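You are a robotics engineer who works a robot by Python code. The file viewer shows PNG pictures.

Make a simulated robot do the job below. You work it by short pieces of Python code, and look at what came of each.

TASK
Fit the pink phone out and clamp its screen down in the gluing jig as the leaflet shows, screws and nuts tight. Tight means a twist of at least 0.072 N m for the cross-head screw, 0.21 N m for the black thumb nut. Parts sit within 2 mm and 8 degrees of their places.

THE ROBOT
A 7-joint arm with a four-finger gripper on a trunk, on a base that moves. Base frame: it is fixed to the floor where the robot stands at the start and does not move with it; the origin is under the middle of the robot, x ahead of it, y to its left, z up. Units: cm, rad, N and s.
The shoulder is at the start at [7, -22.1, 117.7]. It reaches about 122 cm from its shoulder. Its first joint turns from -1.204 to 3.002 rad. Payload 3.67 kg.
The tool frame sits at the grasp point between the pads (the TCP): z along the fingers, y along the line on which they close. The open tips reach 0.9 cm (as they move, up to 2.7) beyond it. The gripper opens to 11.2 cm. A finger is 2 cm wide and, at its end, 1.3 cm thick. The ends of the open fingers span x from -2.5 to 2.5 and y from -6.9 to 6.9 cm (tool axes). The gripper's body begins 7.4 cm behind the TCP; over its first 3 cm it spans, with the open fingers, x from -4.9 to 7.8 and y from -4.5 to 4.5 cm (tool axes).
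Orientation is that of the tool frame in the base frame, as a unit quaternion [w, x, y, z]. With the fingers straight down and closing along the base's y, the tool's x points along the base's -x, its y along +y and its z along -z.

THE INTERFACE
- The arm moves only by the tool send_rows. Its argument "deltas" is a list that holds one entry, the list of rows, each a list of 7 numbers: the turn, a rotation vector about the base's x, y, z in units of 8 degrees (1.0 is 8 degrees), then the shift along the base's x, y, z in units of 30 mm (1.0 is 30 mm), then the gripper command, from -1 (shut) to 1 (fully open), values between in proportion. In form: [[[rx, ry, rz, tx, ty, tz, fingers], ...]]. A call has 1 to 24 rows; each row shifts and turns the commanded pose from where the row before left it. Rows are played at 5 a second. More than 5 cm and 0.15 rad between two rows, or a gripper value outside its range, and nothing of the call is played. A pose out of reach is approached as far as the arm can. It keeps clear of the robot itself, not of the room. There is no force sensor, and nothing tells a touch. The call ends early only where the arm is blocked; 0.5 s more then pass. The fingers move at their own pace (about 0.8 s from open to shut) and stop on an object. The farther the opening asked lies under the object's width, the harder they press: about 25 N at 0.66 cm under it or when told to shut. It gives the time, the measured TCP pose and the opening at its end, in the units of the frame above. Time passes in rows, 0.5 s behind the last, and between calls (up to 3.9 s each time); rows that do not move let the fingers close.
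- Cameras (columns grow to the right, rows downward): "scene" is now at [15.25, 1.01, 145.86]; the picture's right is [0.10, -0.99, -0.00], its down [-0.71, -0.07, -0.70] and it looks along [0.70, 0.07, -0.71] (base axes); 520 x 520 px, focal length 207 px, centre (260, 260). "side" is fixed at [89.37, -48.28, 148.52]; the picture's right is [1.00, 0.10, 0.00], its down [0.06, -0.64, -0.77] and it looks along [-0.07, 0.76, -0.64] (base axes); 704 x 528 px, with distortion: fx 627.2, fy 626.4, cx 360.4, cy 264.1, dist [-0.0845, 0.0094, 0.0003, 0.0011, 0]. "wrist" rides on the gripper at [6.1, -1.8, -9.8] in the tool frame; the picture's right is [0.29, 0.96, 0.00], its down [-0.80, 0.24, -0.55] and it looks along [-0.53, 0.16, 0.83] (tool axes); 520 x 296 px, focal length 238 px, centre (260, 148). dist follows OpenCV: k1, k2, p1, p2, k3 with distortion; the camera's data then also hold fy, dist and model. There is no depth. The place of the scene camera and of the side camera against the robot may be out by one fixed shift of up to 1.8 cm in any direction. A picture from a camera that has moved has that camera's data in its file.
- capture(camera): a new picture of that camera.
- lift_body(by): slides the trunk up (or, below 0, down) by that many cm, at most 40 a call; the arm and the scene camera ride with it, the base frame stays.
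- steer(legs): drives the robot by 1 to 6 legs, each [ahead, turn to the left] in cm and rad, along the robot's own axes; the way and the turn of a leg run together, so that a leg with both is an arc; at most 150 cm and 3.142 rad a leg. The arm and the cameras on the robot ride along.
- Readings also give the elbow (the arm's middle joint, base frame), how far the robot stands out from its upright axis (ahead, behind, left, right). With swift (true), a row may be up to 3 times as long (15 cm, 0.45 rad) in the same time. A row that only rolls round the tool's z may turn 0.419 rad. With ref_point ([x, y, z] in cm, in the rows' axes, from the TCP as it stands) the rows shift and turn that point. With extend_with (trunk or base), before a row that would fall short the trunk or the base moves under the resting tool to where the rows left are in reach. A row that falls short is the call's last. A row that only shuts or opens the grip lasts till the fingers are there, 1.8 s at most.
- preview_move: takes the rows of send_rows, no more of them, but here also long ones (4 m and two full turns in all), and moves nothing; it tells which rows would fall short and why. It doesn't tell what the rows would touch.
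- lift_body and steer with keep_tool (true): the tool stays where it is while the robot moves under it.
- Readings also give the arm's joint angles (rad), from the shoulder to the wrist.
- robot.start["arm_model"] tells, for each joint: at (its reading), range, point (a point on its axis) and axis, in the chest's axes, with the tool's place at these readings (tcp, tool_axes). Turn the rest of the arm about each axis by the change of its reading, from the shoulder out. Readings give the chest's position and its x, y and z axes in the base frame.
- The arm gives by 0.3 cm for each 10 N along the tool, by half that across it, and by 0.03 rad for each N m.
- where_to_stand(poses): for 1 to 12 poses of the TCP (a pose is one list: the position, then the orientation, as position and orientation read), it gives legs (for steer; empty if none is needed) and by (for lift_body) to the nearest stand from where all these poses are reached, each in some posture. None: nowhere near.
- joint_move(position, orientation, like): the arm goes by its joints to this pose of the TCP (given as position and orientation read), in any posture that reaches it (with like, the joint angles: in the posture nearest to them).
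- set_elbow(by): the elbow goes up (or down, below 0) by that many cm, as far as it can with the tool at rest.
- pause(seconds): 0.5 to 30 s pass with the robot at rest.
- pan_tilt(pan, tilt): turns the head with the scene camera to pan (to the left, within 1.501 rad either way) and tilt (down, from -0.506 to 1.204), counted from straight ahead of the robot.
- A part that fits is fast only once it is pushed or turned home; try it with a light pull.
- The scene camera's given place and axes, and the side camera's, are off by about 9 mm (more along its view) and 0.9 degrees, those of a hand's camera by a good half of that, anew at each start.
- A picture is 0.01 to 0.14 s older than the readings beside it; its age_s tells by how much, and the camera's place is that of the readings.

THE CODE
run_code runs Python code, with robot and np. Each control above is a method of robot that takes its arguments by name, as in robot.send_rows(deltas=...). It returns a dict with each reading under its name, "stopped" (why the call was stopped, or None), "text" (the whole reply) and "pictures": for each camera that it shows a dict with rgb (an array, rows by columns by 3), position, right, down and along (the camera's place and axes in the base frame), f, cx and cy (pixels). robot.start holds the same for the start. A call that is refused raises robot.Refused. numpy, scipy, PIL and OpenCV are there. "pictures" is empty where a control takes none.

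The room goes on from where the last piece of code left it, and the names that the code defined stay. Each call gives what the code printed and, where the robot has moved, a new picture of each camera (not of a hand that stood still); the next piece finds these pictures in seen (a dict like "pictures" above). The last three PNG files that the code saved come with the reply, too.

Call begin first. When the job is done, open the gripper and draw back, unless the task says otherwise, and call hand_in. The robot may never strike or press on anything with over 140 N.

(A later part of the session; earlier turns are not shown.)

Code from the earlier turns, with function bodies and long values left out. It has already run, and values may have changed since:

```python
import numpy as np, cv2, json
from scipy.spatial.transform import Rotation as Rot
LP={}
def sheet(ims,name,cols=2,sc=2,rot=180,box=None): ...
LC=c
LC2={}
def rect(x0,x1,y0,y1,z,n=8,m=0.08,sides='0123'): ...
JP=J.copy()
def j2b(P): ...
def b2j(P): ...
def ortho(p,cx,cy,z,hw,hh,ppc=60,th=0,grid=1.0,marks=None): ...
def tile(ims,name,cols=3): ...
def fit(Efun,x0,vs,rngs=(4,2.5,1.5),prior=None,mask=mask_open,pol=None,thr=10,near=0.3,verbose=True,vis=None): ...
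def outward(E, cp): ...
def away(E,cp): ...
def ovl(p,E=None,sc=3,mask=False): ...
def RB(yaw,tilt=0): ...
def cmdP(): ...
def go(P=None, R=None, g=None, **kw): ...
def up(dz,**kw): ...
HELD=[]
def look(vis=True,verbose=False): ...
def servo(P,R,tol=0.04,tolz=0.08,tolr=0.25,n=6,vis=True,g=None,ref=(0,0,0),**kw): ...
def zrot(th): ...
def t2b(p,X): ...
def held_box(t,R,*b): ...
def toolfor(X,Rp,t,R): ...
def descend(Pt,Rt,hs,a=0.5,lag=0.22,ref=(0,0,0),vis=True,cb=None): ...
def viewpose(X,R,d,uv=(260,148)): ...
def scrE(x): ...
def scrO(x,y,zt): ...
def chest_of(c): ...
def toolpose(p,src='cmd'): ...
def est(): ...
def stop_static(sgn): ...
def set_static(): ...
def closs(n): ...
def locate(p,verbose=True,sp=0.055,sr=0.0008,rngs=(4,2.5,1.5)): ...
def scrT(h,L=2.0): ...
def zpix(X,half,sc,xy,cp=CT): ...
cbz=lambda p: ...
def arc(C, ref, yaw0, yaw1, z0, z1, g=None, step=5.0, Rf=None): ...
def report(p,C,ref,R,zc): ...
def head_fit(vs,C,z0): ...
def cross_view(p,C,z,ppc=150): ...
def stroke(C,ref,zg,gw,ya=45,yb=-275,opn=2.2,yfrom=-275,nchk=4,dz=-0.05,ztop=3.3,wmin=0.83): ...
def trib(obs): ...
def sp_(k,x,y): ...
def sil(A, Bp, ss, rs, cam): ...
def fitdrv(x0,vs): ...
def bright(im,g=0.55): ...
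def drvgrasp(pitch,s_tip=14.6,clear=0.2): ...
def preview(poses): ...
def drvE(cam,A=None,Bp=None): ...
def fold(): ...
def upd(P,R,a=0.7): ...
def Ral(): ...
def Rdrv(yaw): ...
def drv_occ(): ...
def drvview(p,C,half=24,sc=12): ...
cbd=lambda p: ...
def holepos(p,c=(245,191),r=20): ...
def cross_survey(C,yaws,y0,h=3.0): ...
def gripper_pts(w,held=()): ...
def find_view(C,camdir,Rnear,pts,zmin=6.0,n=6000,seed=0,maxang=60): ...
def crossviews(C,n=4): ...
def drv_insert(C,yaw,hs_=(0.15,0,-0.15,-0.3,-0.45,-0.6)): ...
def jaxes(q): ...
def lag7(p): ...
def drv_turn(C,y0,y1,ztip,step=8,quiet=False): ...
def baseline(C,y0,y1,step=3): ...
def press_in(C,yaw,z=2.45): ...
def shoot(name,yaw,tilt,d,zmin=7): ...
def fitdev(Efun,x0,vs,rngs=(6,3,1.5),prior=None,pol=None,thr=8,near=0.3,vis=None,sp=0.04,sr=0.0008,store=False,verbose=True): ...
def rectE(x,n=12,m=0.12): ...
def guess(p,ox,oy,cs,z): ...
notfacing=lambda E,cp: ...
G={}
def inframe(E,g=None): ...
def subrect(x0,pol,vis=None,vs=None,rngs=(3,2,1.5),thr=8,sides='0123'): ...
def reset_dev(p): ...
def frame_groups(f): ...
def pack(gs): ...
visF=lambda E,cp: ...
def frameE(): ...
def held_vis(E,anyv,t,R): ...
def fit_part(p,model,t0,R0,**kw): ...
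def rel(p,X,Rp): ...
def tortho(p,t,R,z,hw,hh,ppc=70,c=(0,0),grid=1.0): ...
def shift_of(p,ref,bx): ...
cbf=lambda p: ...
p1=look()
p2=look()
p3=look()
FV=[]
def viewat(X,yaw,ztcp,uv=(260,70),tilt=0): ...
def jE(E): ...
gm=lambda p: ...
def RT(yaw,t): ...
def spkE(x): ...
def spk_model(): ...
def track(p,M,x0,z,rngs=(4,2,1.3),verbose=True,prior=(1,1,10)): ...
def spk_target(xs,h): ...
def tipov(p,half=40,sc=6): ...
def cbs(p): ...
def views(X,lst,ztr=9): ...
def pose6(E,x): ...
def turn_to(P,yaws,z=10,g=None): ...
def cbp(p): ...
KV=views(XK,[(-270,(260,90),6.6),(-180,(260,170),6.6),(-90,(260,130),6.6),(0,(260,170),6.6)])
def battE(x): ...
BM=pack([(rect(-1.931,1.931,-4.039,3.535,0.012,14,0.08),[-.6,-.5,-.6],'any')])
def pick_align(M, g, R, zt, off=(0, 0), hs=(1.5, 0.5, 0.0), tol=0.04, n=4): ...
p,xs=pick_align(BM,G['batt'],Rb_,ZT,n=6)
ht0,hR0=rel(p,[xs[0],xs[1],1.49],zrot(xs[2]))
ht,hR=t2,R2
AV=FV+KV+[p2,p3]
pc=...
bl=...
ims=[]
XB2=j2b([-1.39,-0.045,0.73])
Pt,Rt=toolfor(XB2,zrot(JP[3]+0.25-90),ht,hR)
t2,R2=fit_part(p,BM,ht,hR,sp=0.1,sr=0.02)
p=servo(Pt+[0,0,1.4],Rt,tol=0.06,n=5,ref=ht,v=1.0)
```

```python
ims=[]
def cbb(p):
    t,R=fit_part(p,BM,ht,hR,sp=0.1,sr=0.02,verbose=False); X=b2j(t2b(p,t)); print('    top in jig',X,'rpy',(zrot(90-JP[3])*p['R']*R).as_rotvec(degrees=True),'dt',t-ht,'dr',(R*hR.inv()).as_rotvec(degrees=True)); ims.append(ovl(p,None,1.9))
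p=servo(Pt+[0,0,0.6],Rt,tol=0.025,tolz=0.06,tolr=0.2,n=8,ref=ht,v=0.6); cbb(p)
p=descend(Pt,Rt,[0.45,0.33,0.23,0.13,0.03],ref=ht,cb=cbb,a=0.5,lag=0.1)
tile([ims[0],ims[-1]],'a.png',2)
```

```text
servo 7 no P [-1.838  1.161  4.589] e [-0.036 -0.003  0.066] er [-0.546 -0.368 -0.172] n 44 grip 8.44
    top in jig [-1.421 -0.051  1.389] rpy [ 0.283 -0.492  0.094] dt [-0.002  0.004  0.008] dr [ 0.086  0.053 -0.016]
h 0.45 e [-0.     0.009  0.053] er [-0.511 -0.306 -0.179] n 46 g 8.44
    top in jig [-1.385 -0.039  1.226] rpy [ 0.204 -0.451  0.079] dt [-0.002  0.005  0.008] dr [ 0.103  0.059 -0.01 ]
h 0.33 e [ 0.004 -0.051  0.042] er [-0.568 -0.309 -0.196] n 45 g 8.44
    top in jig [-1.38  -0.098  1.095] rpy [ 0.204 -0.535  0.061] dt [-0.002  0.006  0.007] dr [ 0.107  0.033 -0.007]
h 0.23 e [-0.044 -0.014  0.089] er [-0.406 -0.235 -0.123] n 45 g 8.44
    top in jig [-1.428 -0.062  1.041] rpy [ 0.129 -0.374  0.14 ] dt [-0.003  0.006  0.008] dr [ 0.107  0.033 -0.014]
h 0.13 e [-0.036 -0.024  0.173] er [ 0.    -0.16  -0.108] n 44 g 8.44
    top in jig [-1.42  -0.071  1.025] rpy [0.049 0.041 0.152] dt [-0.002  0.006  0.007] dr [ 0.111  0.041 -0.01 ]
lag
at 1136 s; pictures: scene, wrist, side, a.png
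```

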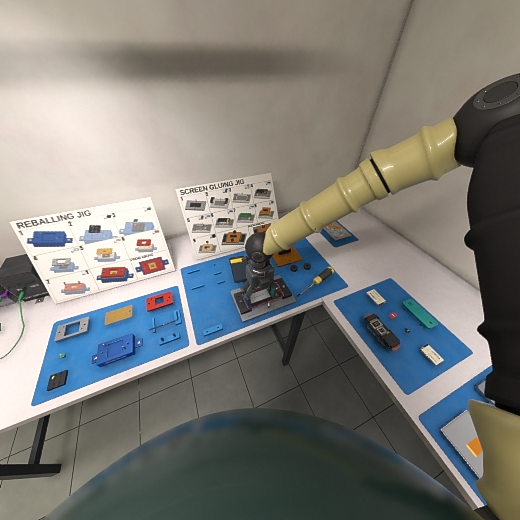

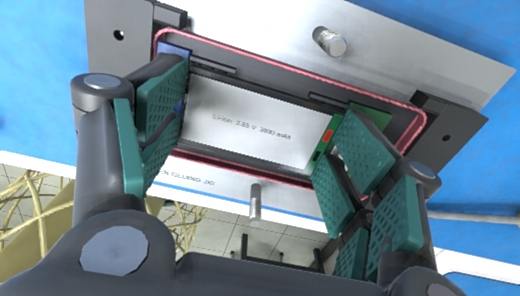

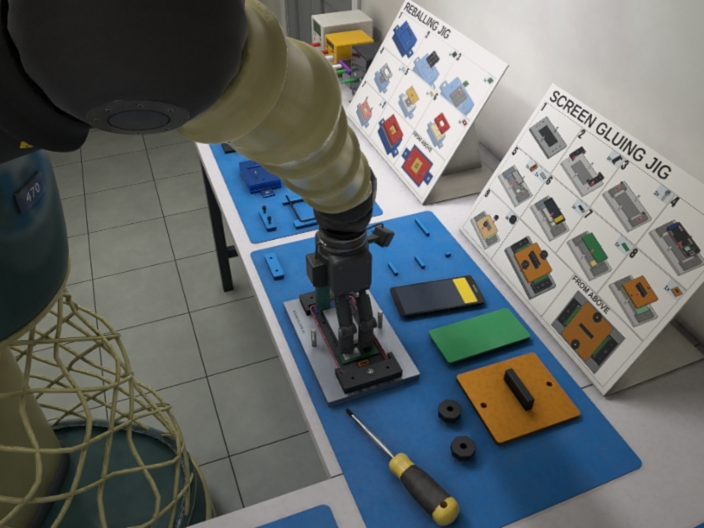

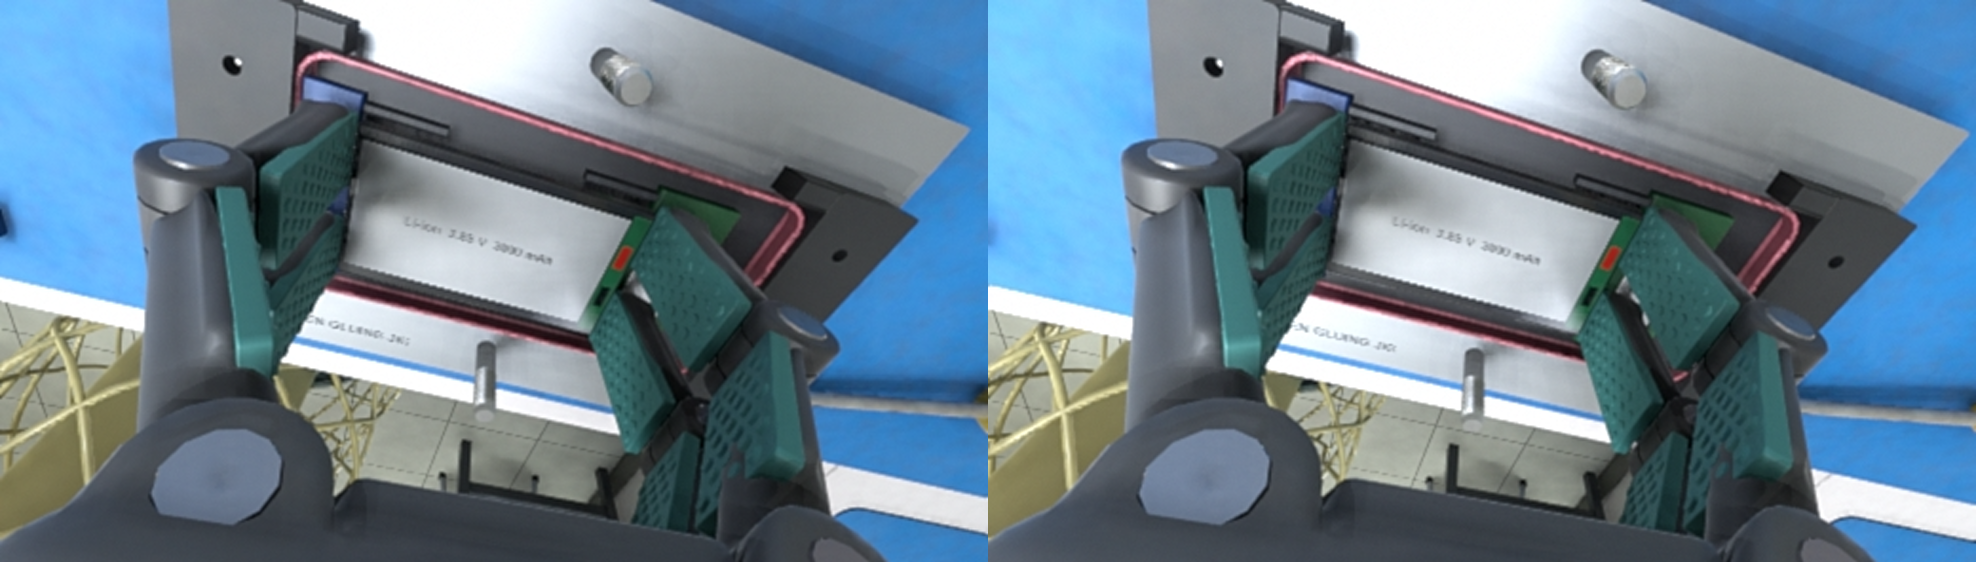

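```python
ims=[]
p=descend(Pt,Rt,[0.22],ref=ht,cb=cbb,a=0.0,lag=0.5)
go(g=8.75,hold=3); HELD[:]=[]; p=look(); print(p['grip']); ims.append(ovl(p,None,1.9))
def pose_fit(vs,M,X0,R0,pr=(1,1,1,5,5,5),rngs=(5,3,1.5),verbose=True):
    E,pol,anyv=M
    f=lambda x:(lambda R:(R.apply(E[0])+x[:3],R.apply(E[1])))(Rot.from_rotvec(np.radians(x[3:]))*R0)
    x=fit(f,[*X0,0,0,0],vs,rngs=rngs,mask=gm,pol=pol,prior=pr,vis=lambda E_,cp:anyv|(outward(E_,cp)<0.3),verbose=verbose)
    return x[:3],Rot.from_rotvec(np.radians(x[3:]))*R0,x[3:]
X,R,r=pose_fit([p],BM,XB2,zrot(JP[3]-90)); print(b2j(X),r)
up(2,v=0.6); p=look(); ims.append(ovl(p,None,1.9)); X,R,r=pose_fit([p],BM,XB2,zrot(JP[3]-90)); print(b2j(X),r)
up(4,v=1.5); p=look(); ims.append(ovl(p,None,1.9)); X,R,r=pose_fit([p],BM,XB2,zrot(JP[3]-90)); print(b2j(X),r)
tile(ims,'a.png',2)
```

```text
h 0.22 e [-0.004 -0.025  0.085] er [ 0.053 -0.164 -0.082] n 46 g 8.44
    top in jig [-1.388 -0.073  1.028] rpy [0.048 0.098 0.181] dt [-0.002  0.005  0.006] dr [ 0.116  0.045 -0.014]
8.76
fit [-1.775  1.128  2.183 -0.011  0.146  0.402] n [56] med px 0.03
[-1.375 -0.059  0.696] [-0.011  0.146  0.402]
fit [-1.774  1.123  2.187 -0.143 -0.295  0.53 ] n [56] med px 0.03
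[-1.374 -0.064  0.699] [-0.143 -0.295  0.53 ]
fit [-1.773  1.132  2.202 -0.322 -0.32   0.484] n [49] med px 0.03
[-1.374 -0.055  0.715] [-0.322 -0.32   0.484]
at 1139 s; pictures: scene, wrist, side, a.png
```

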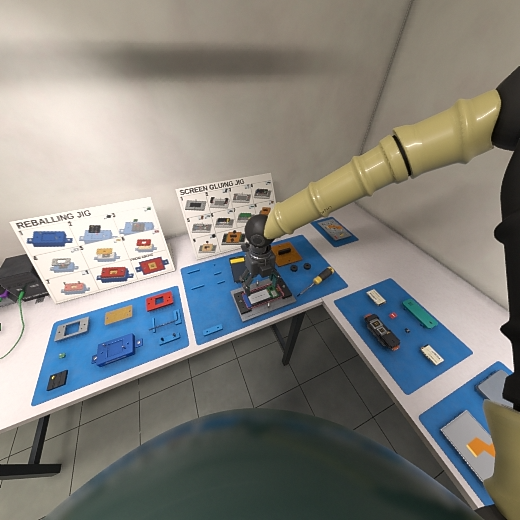

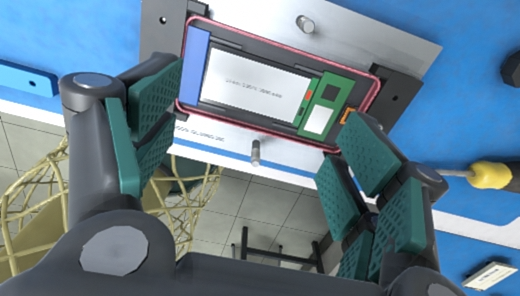

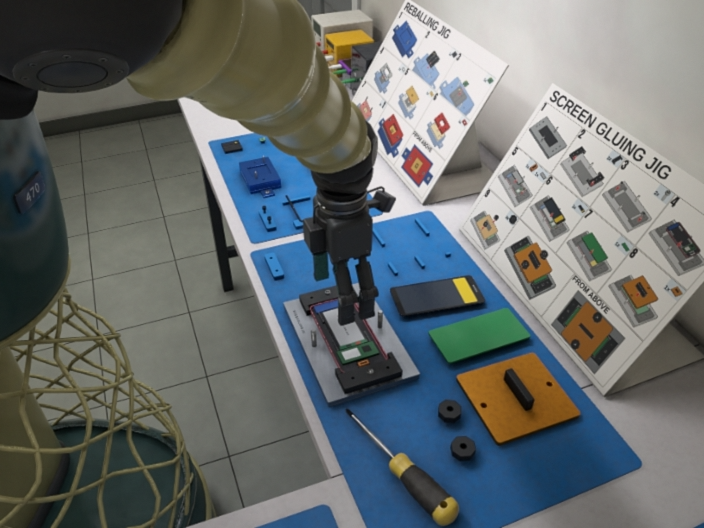

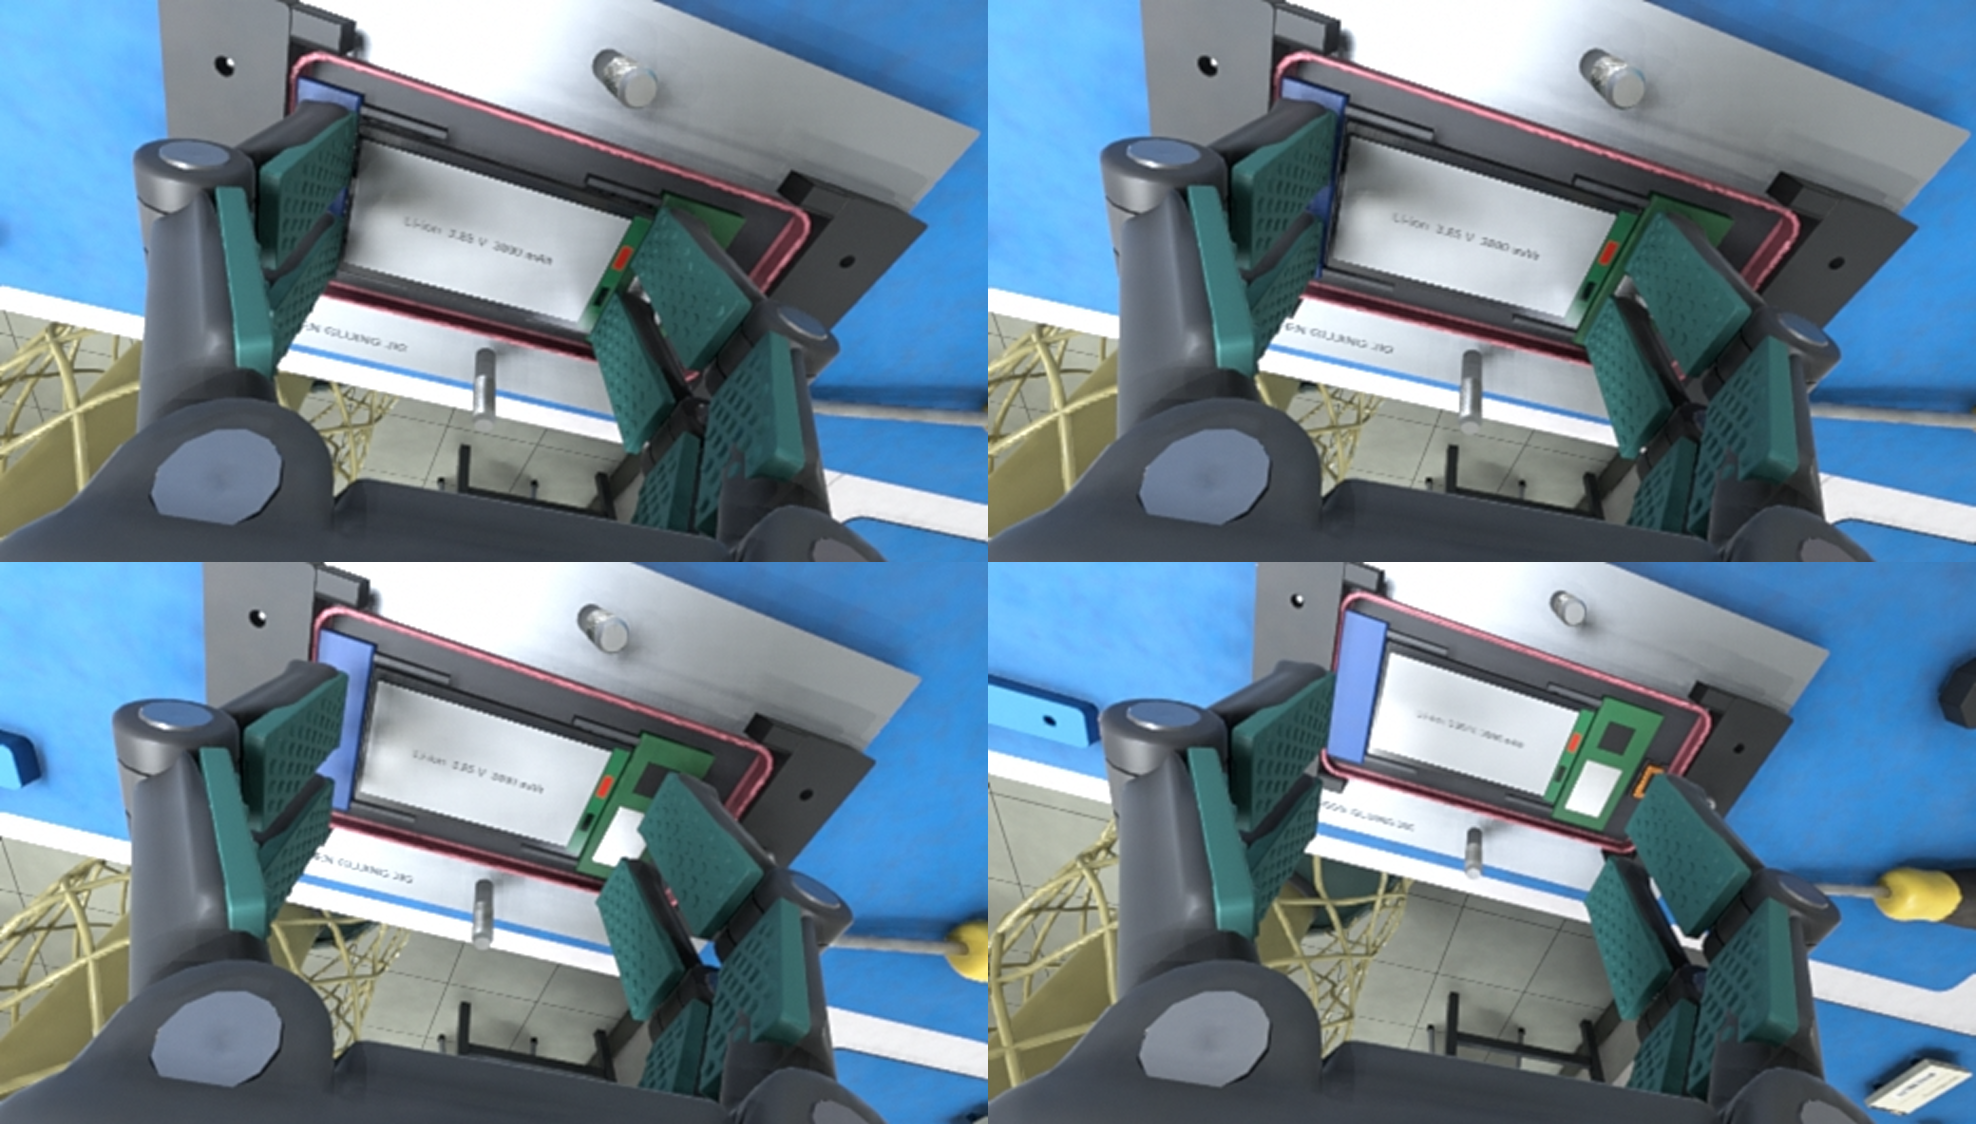

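```python
Cz=np.array([0,0,2.47]); Rp=RB(-90+JP[3]); Xp=j2b([-1.38,-0.055,0.70]); Pp=Xp-Rp.apply(Cz)
go(np.r_[Pp[:2],10],Rp,g=0,hold=1); p=look(); upd(p['P'],p['R'])
p=servo(Pp+[0,0,0.7],Rp,tol=0.08,tolr=0.3,n=4,ref=Cz,v=1.2)
p=descend(Pp,Rp,[0.25,0.05,-0.1,-0.25,-0.4],ref=Cz,cb=lambda p:print('    tip',b2j(t2b(p,Cz))),a=0.0,lag=0.3)
go(Pp+[0,0,0.8],Rp,v=0.5); go(np.r_[Pp[:2],10],v=1.5); go(g=11.2,hold=2)
p=look(); X,R,r=pose_fit([p],BM,XB2,zrot(JP[3]-90)); print(b2j(X),r)
import os; print(sorted(os.listdir('.'))); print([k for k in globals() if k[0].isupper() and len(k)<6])
tile([ovl(p,None,3)],'a.png',1)
```

```text
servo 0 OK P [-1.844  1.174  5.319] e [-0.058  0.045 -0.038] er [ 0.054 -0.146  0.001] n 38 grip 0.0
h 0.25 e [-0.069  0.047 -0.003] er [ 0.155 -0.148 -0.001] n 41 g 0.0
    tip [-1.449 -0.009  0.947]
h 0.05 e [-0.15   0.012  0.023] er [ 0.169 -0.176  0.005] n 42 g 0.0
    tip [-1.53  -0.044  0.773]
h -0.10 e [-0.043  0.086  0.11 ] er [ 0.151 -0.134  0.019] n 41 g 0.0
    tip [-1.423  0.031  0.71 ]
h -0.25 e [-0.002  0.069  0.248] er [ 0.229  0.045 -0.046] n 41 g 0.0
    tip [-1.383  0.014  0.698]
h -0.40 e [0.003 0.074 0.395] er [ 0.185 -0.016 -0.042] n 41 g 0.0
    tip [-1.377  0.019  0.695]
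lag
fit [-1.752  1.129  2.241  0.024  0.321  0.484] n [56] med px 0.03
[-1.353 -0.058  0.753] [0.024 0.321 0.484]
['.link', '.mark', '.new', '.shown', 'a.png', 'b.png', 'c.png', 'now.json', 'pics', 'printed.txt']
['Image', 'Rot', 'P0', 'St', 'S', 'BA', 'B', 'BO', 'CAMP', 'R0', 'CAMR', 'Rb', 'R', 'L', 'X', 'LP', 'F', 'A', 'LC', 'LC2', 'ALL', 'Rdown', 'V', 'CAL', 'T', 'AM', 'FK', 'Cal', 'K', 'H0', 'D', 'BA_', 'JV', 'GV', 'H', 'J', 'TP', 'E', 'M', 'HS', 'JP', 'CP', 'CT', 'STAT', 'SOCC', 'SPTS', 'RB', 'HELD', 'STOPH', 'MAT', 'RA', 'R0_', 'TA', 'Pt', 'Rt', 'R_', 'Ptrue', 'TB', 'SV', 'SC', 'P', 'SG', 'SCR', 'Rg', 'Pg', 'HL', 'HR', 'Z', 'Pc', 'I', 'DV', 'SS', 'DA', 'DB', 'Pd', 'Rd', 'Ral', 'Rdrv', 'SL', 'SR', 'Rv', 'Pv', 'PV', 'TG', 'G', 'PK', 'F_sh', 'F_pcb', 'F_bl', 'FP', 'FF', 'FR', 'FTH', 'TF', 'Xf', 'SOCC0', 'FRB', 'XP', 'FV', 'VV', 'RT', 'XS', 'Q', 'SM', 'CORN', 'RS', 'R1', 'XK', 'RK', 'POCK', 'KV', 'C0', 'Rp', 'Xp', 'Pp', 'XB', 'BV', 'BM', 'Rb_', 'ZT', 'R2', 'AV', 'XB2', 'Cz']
at 1150 s; pictures: scene, wrist, side, a.png
```

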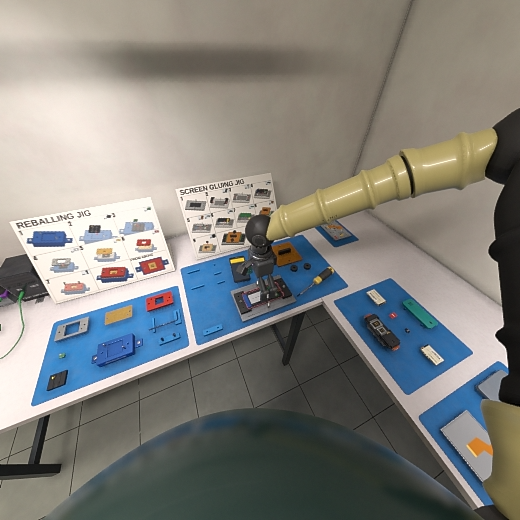

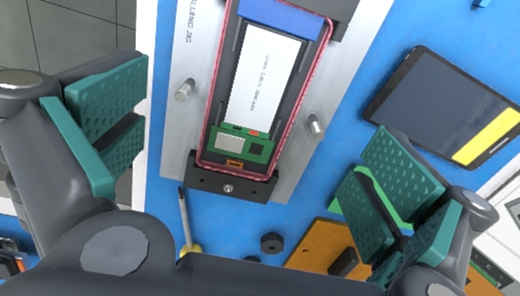

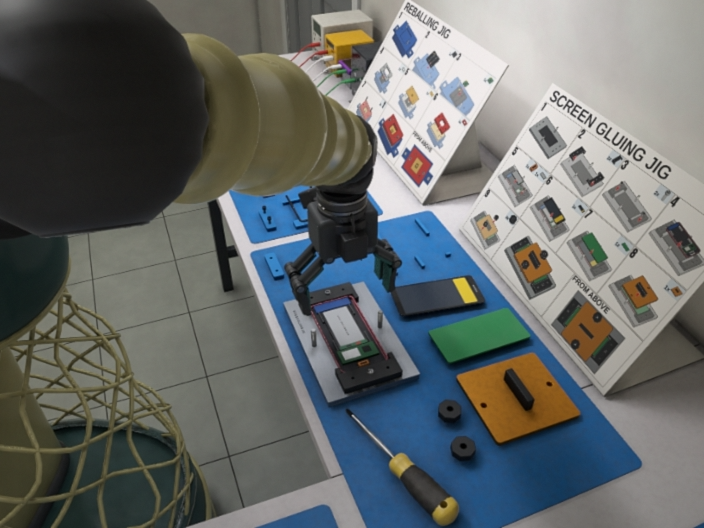

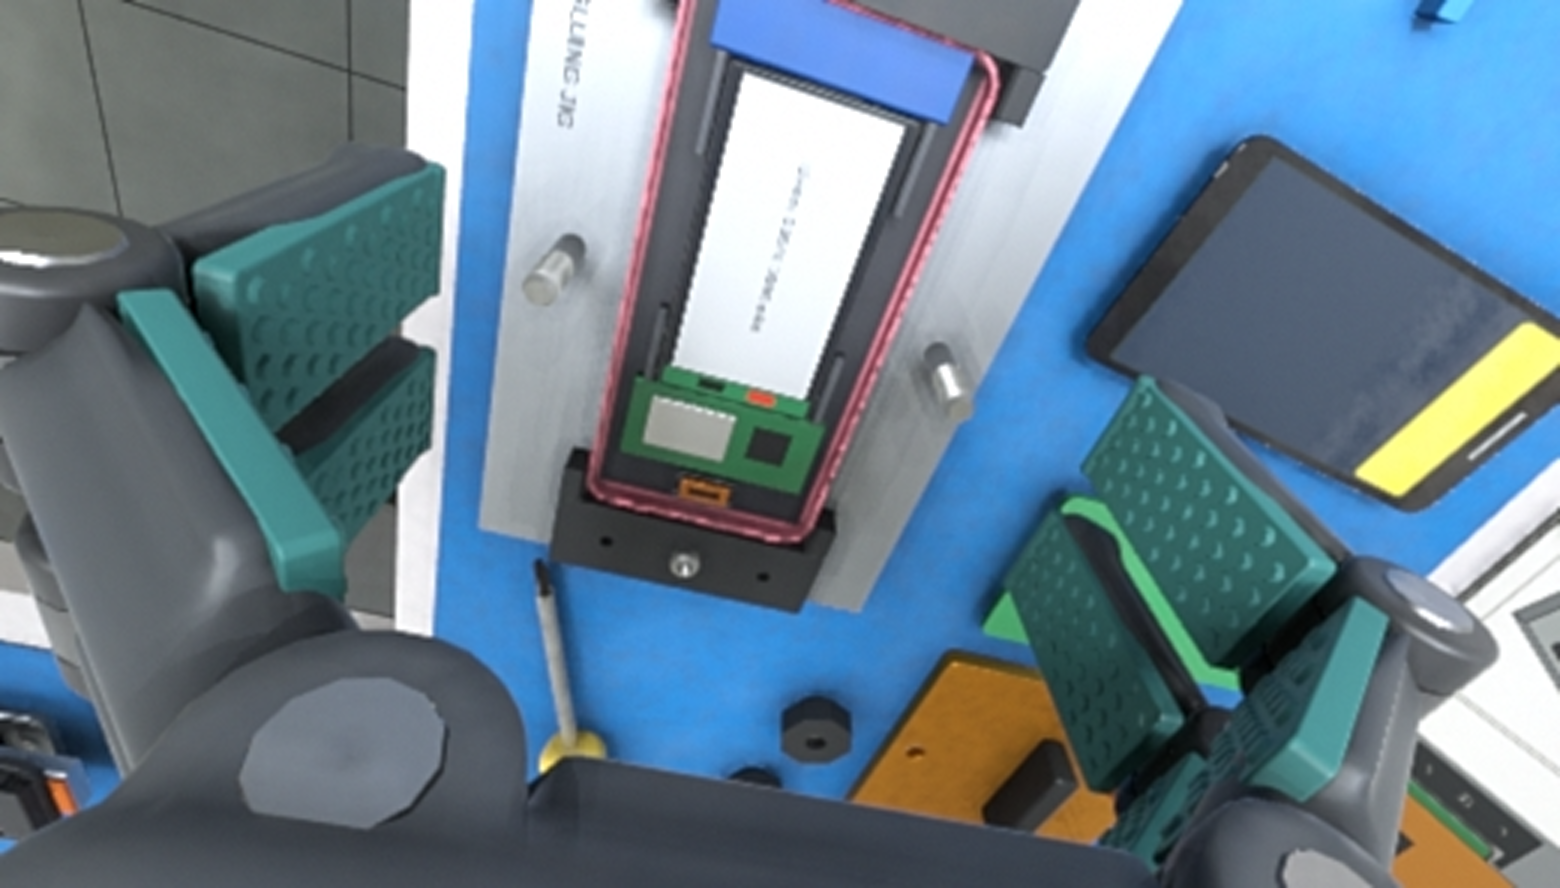

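```python
for k in ('LP','LC','LC2'):
    v=globals()[k]; print(k,type(v),len(v), (list(v.keys()) if isinstance(v,dict) else type(v[0])))
def getl(v): return list(v.values()) if isinstance(v,dict) else list(v)
L_=[q for q in getl(LC)+getl(LC2) if isinstance(q,dict) and 'rgb' in q]; print(len(L_))
sheet(L_[:9],'a.png',3,1.25); 
if len(L_)>9: sheet(L_[9:18],'b.png',3,1.25)
```

```text
LP <class 'dict'> 8 ['2', '1', '5', '6', '7', '8', '4', '3']
LC <class 'numpy.ndarray'> 3 <class 'numpy.float64'>
LC2 <class 'dict'> 3 ['4', '6', '5']
3
at 1150 s; pictures: a.png
```

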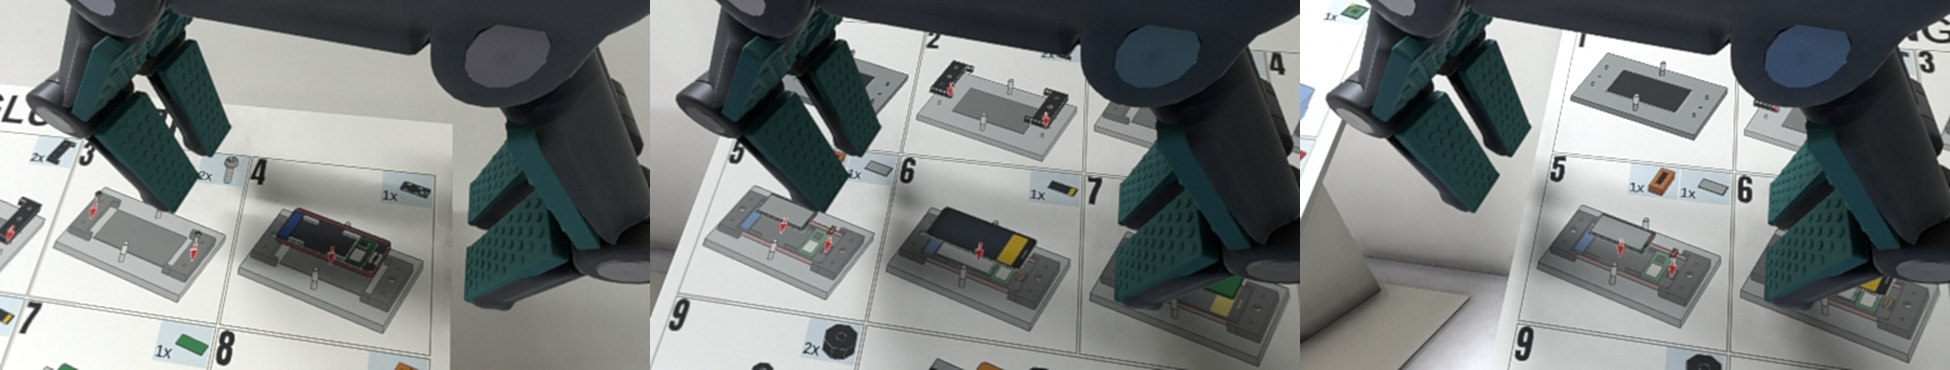

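```python
def r180(q): return np.ascontiguousarray(q['rgb'][::-1,::-1])
def crop(im,x0,y0,x1,y1,sc): return cv2.resize(im[y0:y1,x0:x1],None,fx=sc,fy=sc,interpolation=cv2.INTER_LANCZOS4)
tile([crop(r180(LC2['5']),180,120,350,270,5.5),crop(r180(LC2['6']),175,125,345,275,5.5)],'a.png',2)
sheet([LP[k] for k in ('7','8','5','6')],'b.png',2,1.9)
```

```text
at 1150 s; pictures: a.png, b.png
```

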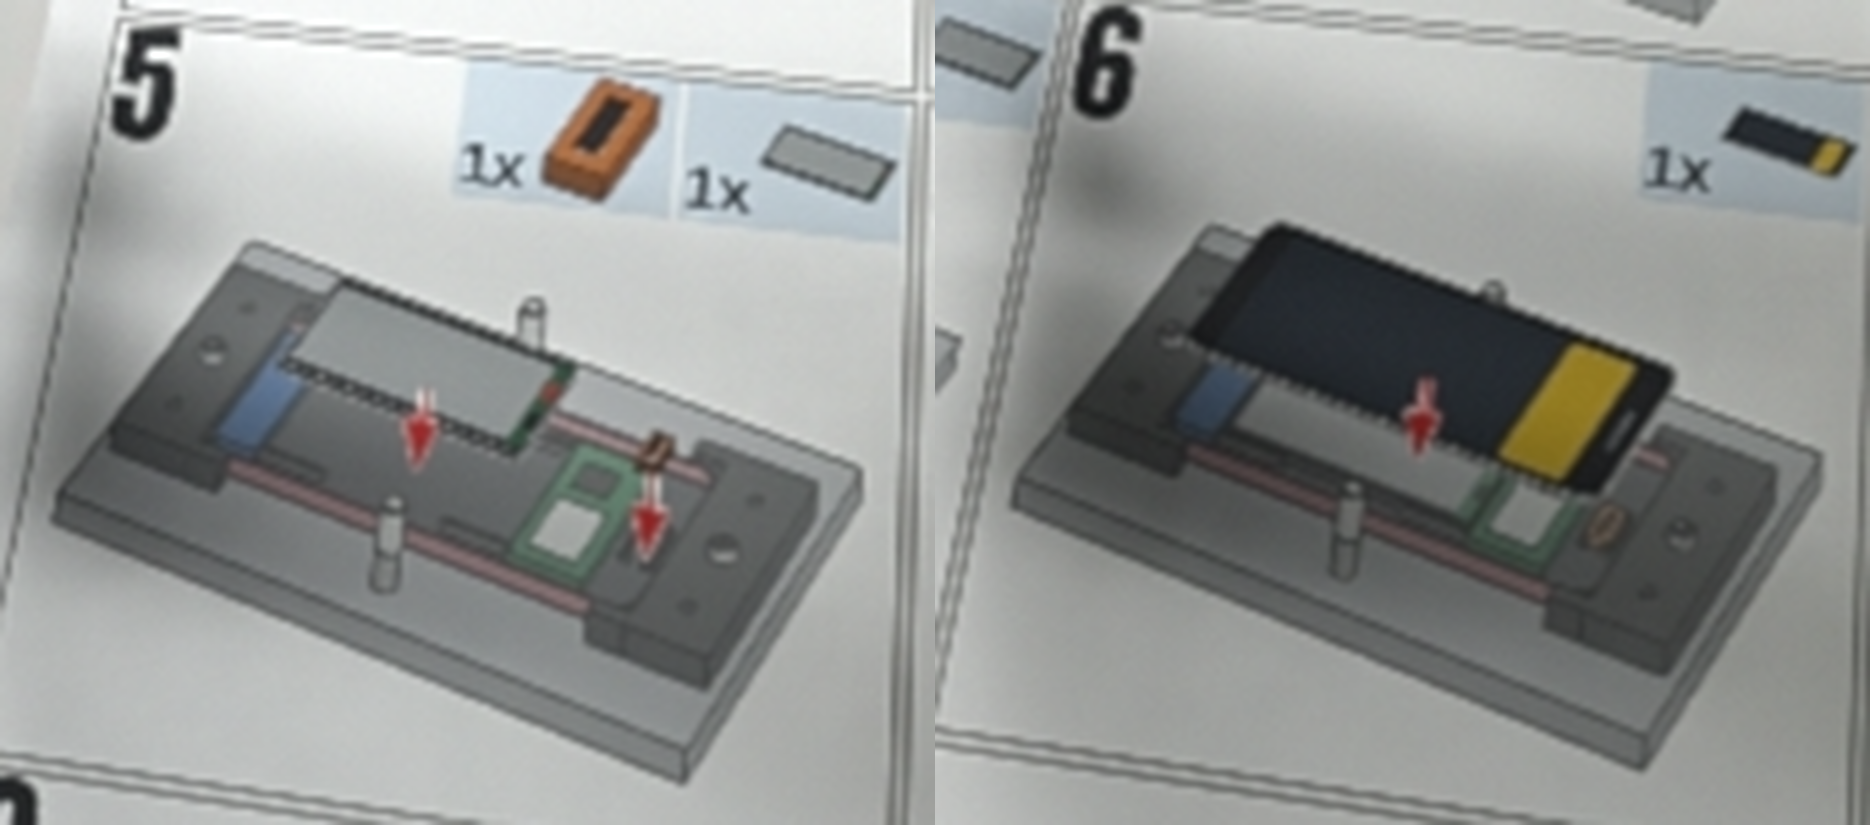

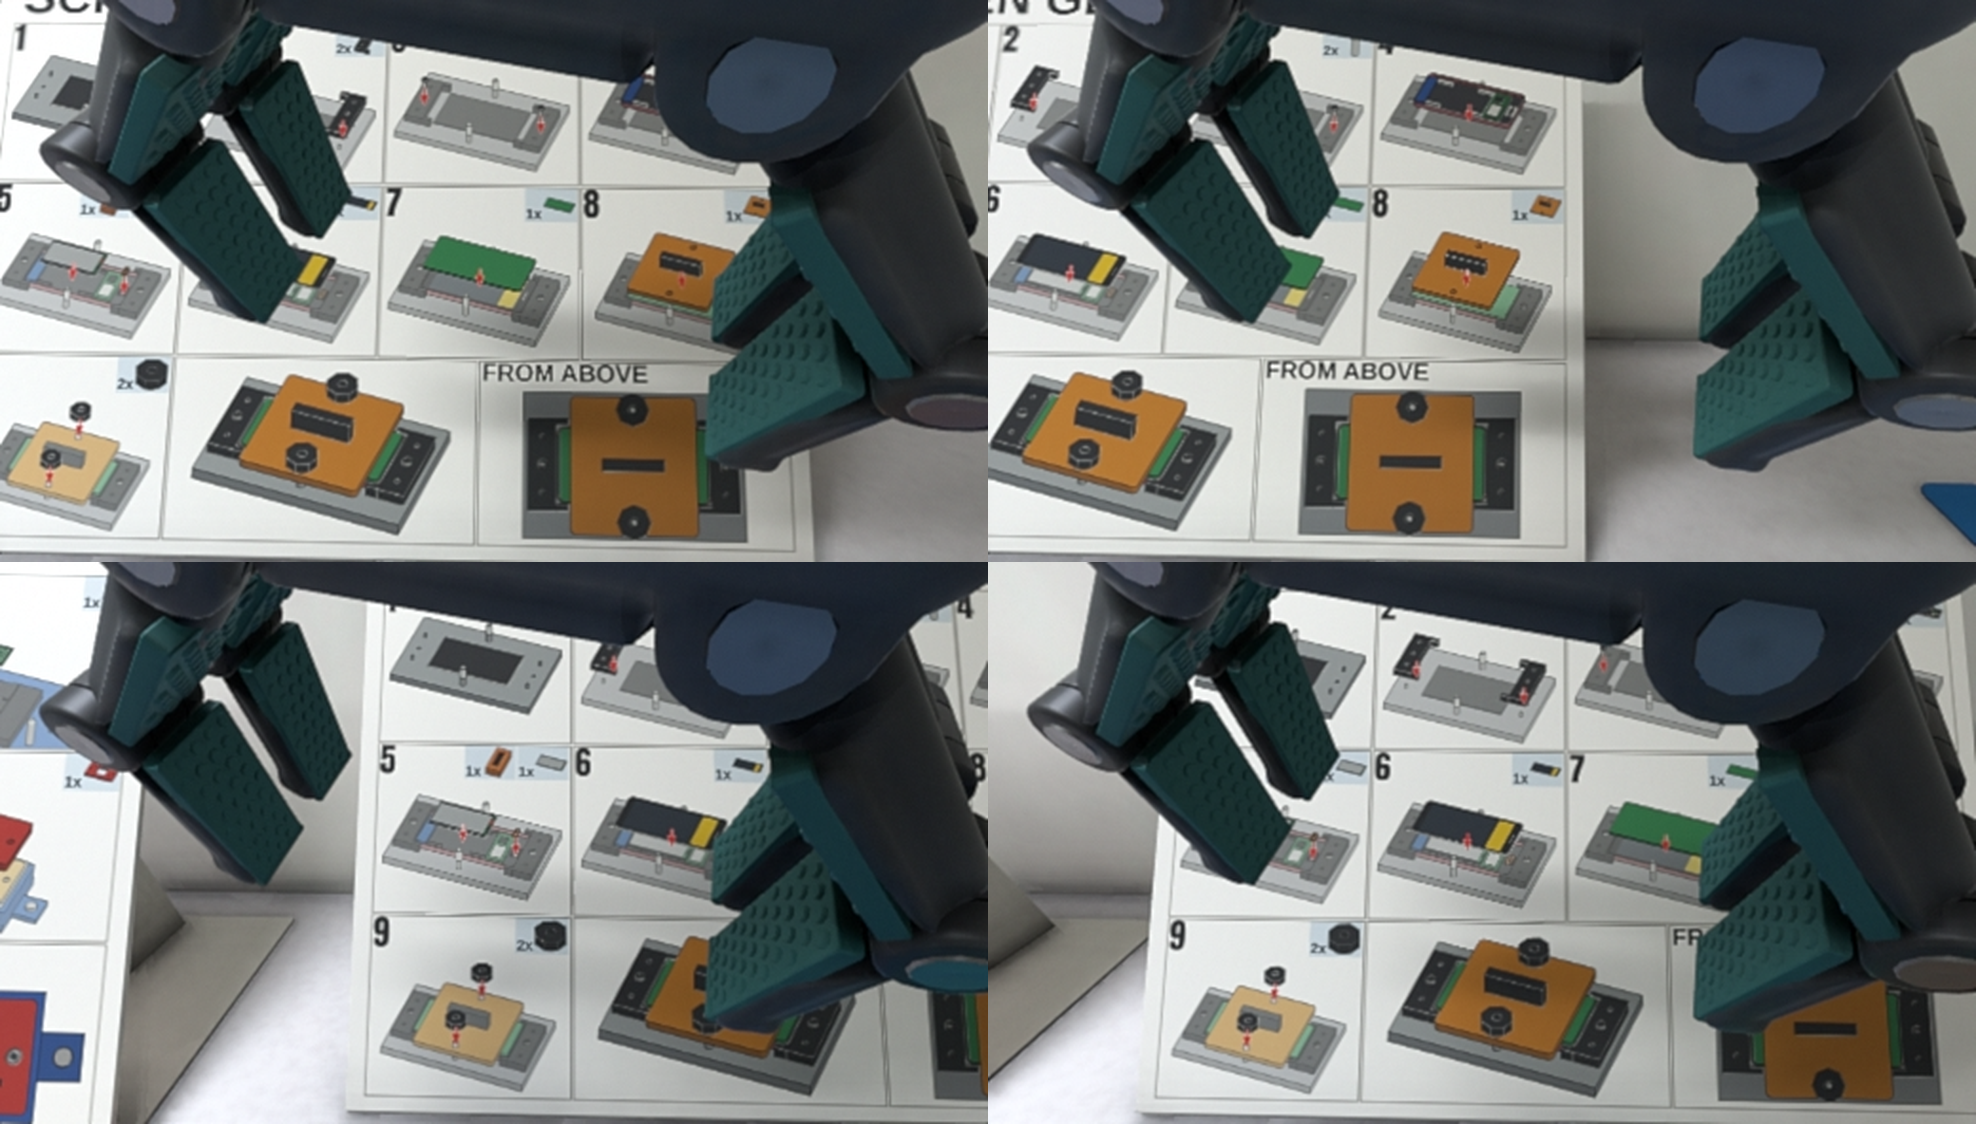

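```python
XC=np.array([G['screen'][0],G['screen'][1],1.3]); a0=G['screen'][3]
CV=views(XC,[(0+a0,(260,130),7.5),(-90+a0,(260,150),6.5),(-180+a0,(260,130),7.5),(-270+a0,(260,150),6.5)])
tile([ovl(q,None,1.9) for q in CV],'a.png',2)
tile([bright(ortho(q,*XC,4.1,8,60,a0,1),0.6) for q in CV],'b.png',4)
```

```text
[0, 23, 25, 9]
at 1168 s; pictures: scene, wrist, side, a.png, b.png
```

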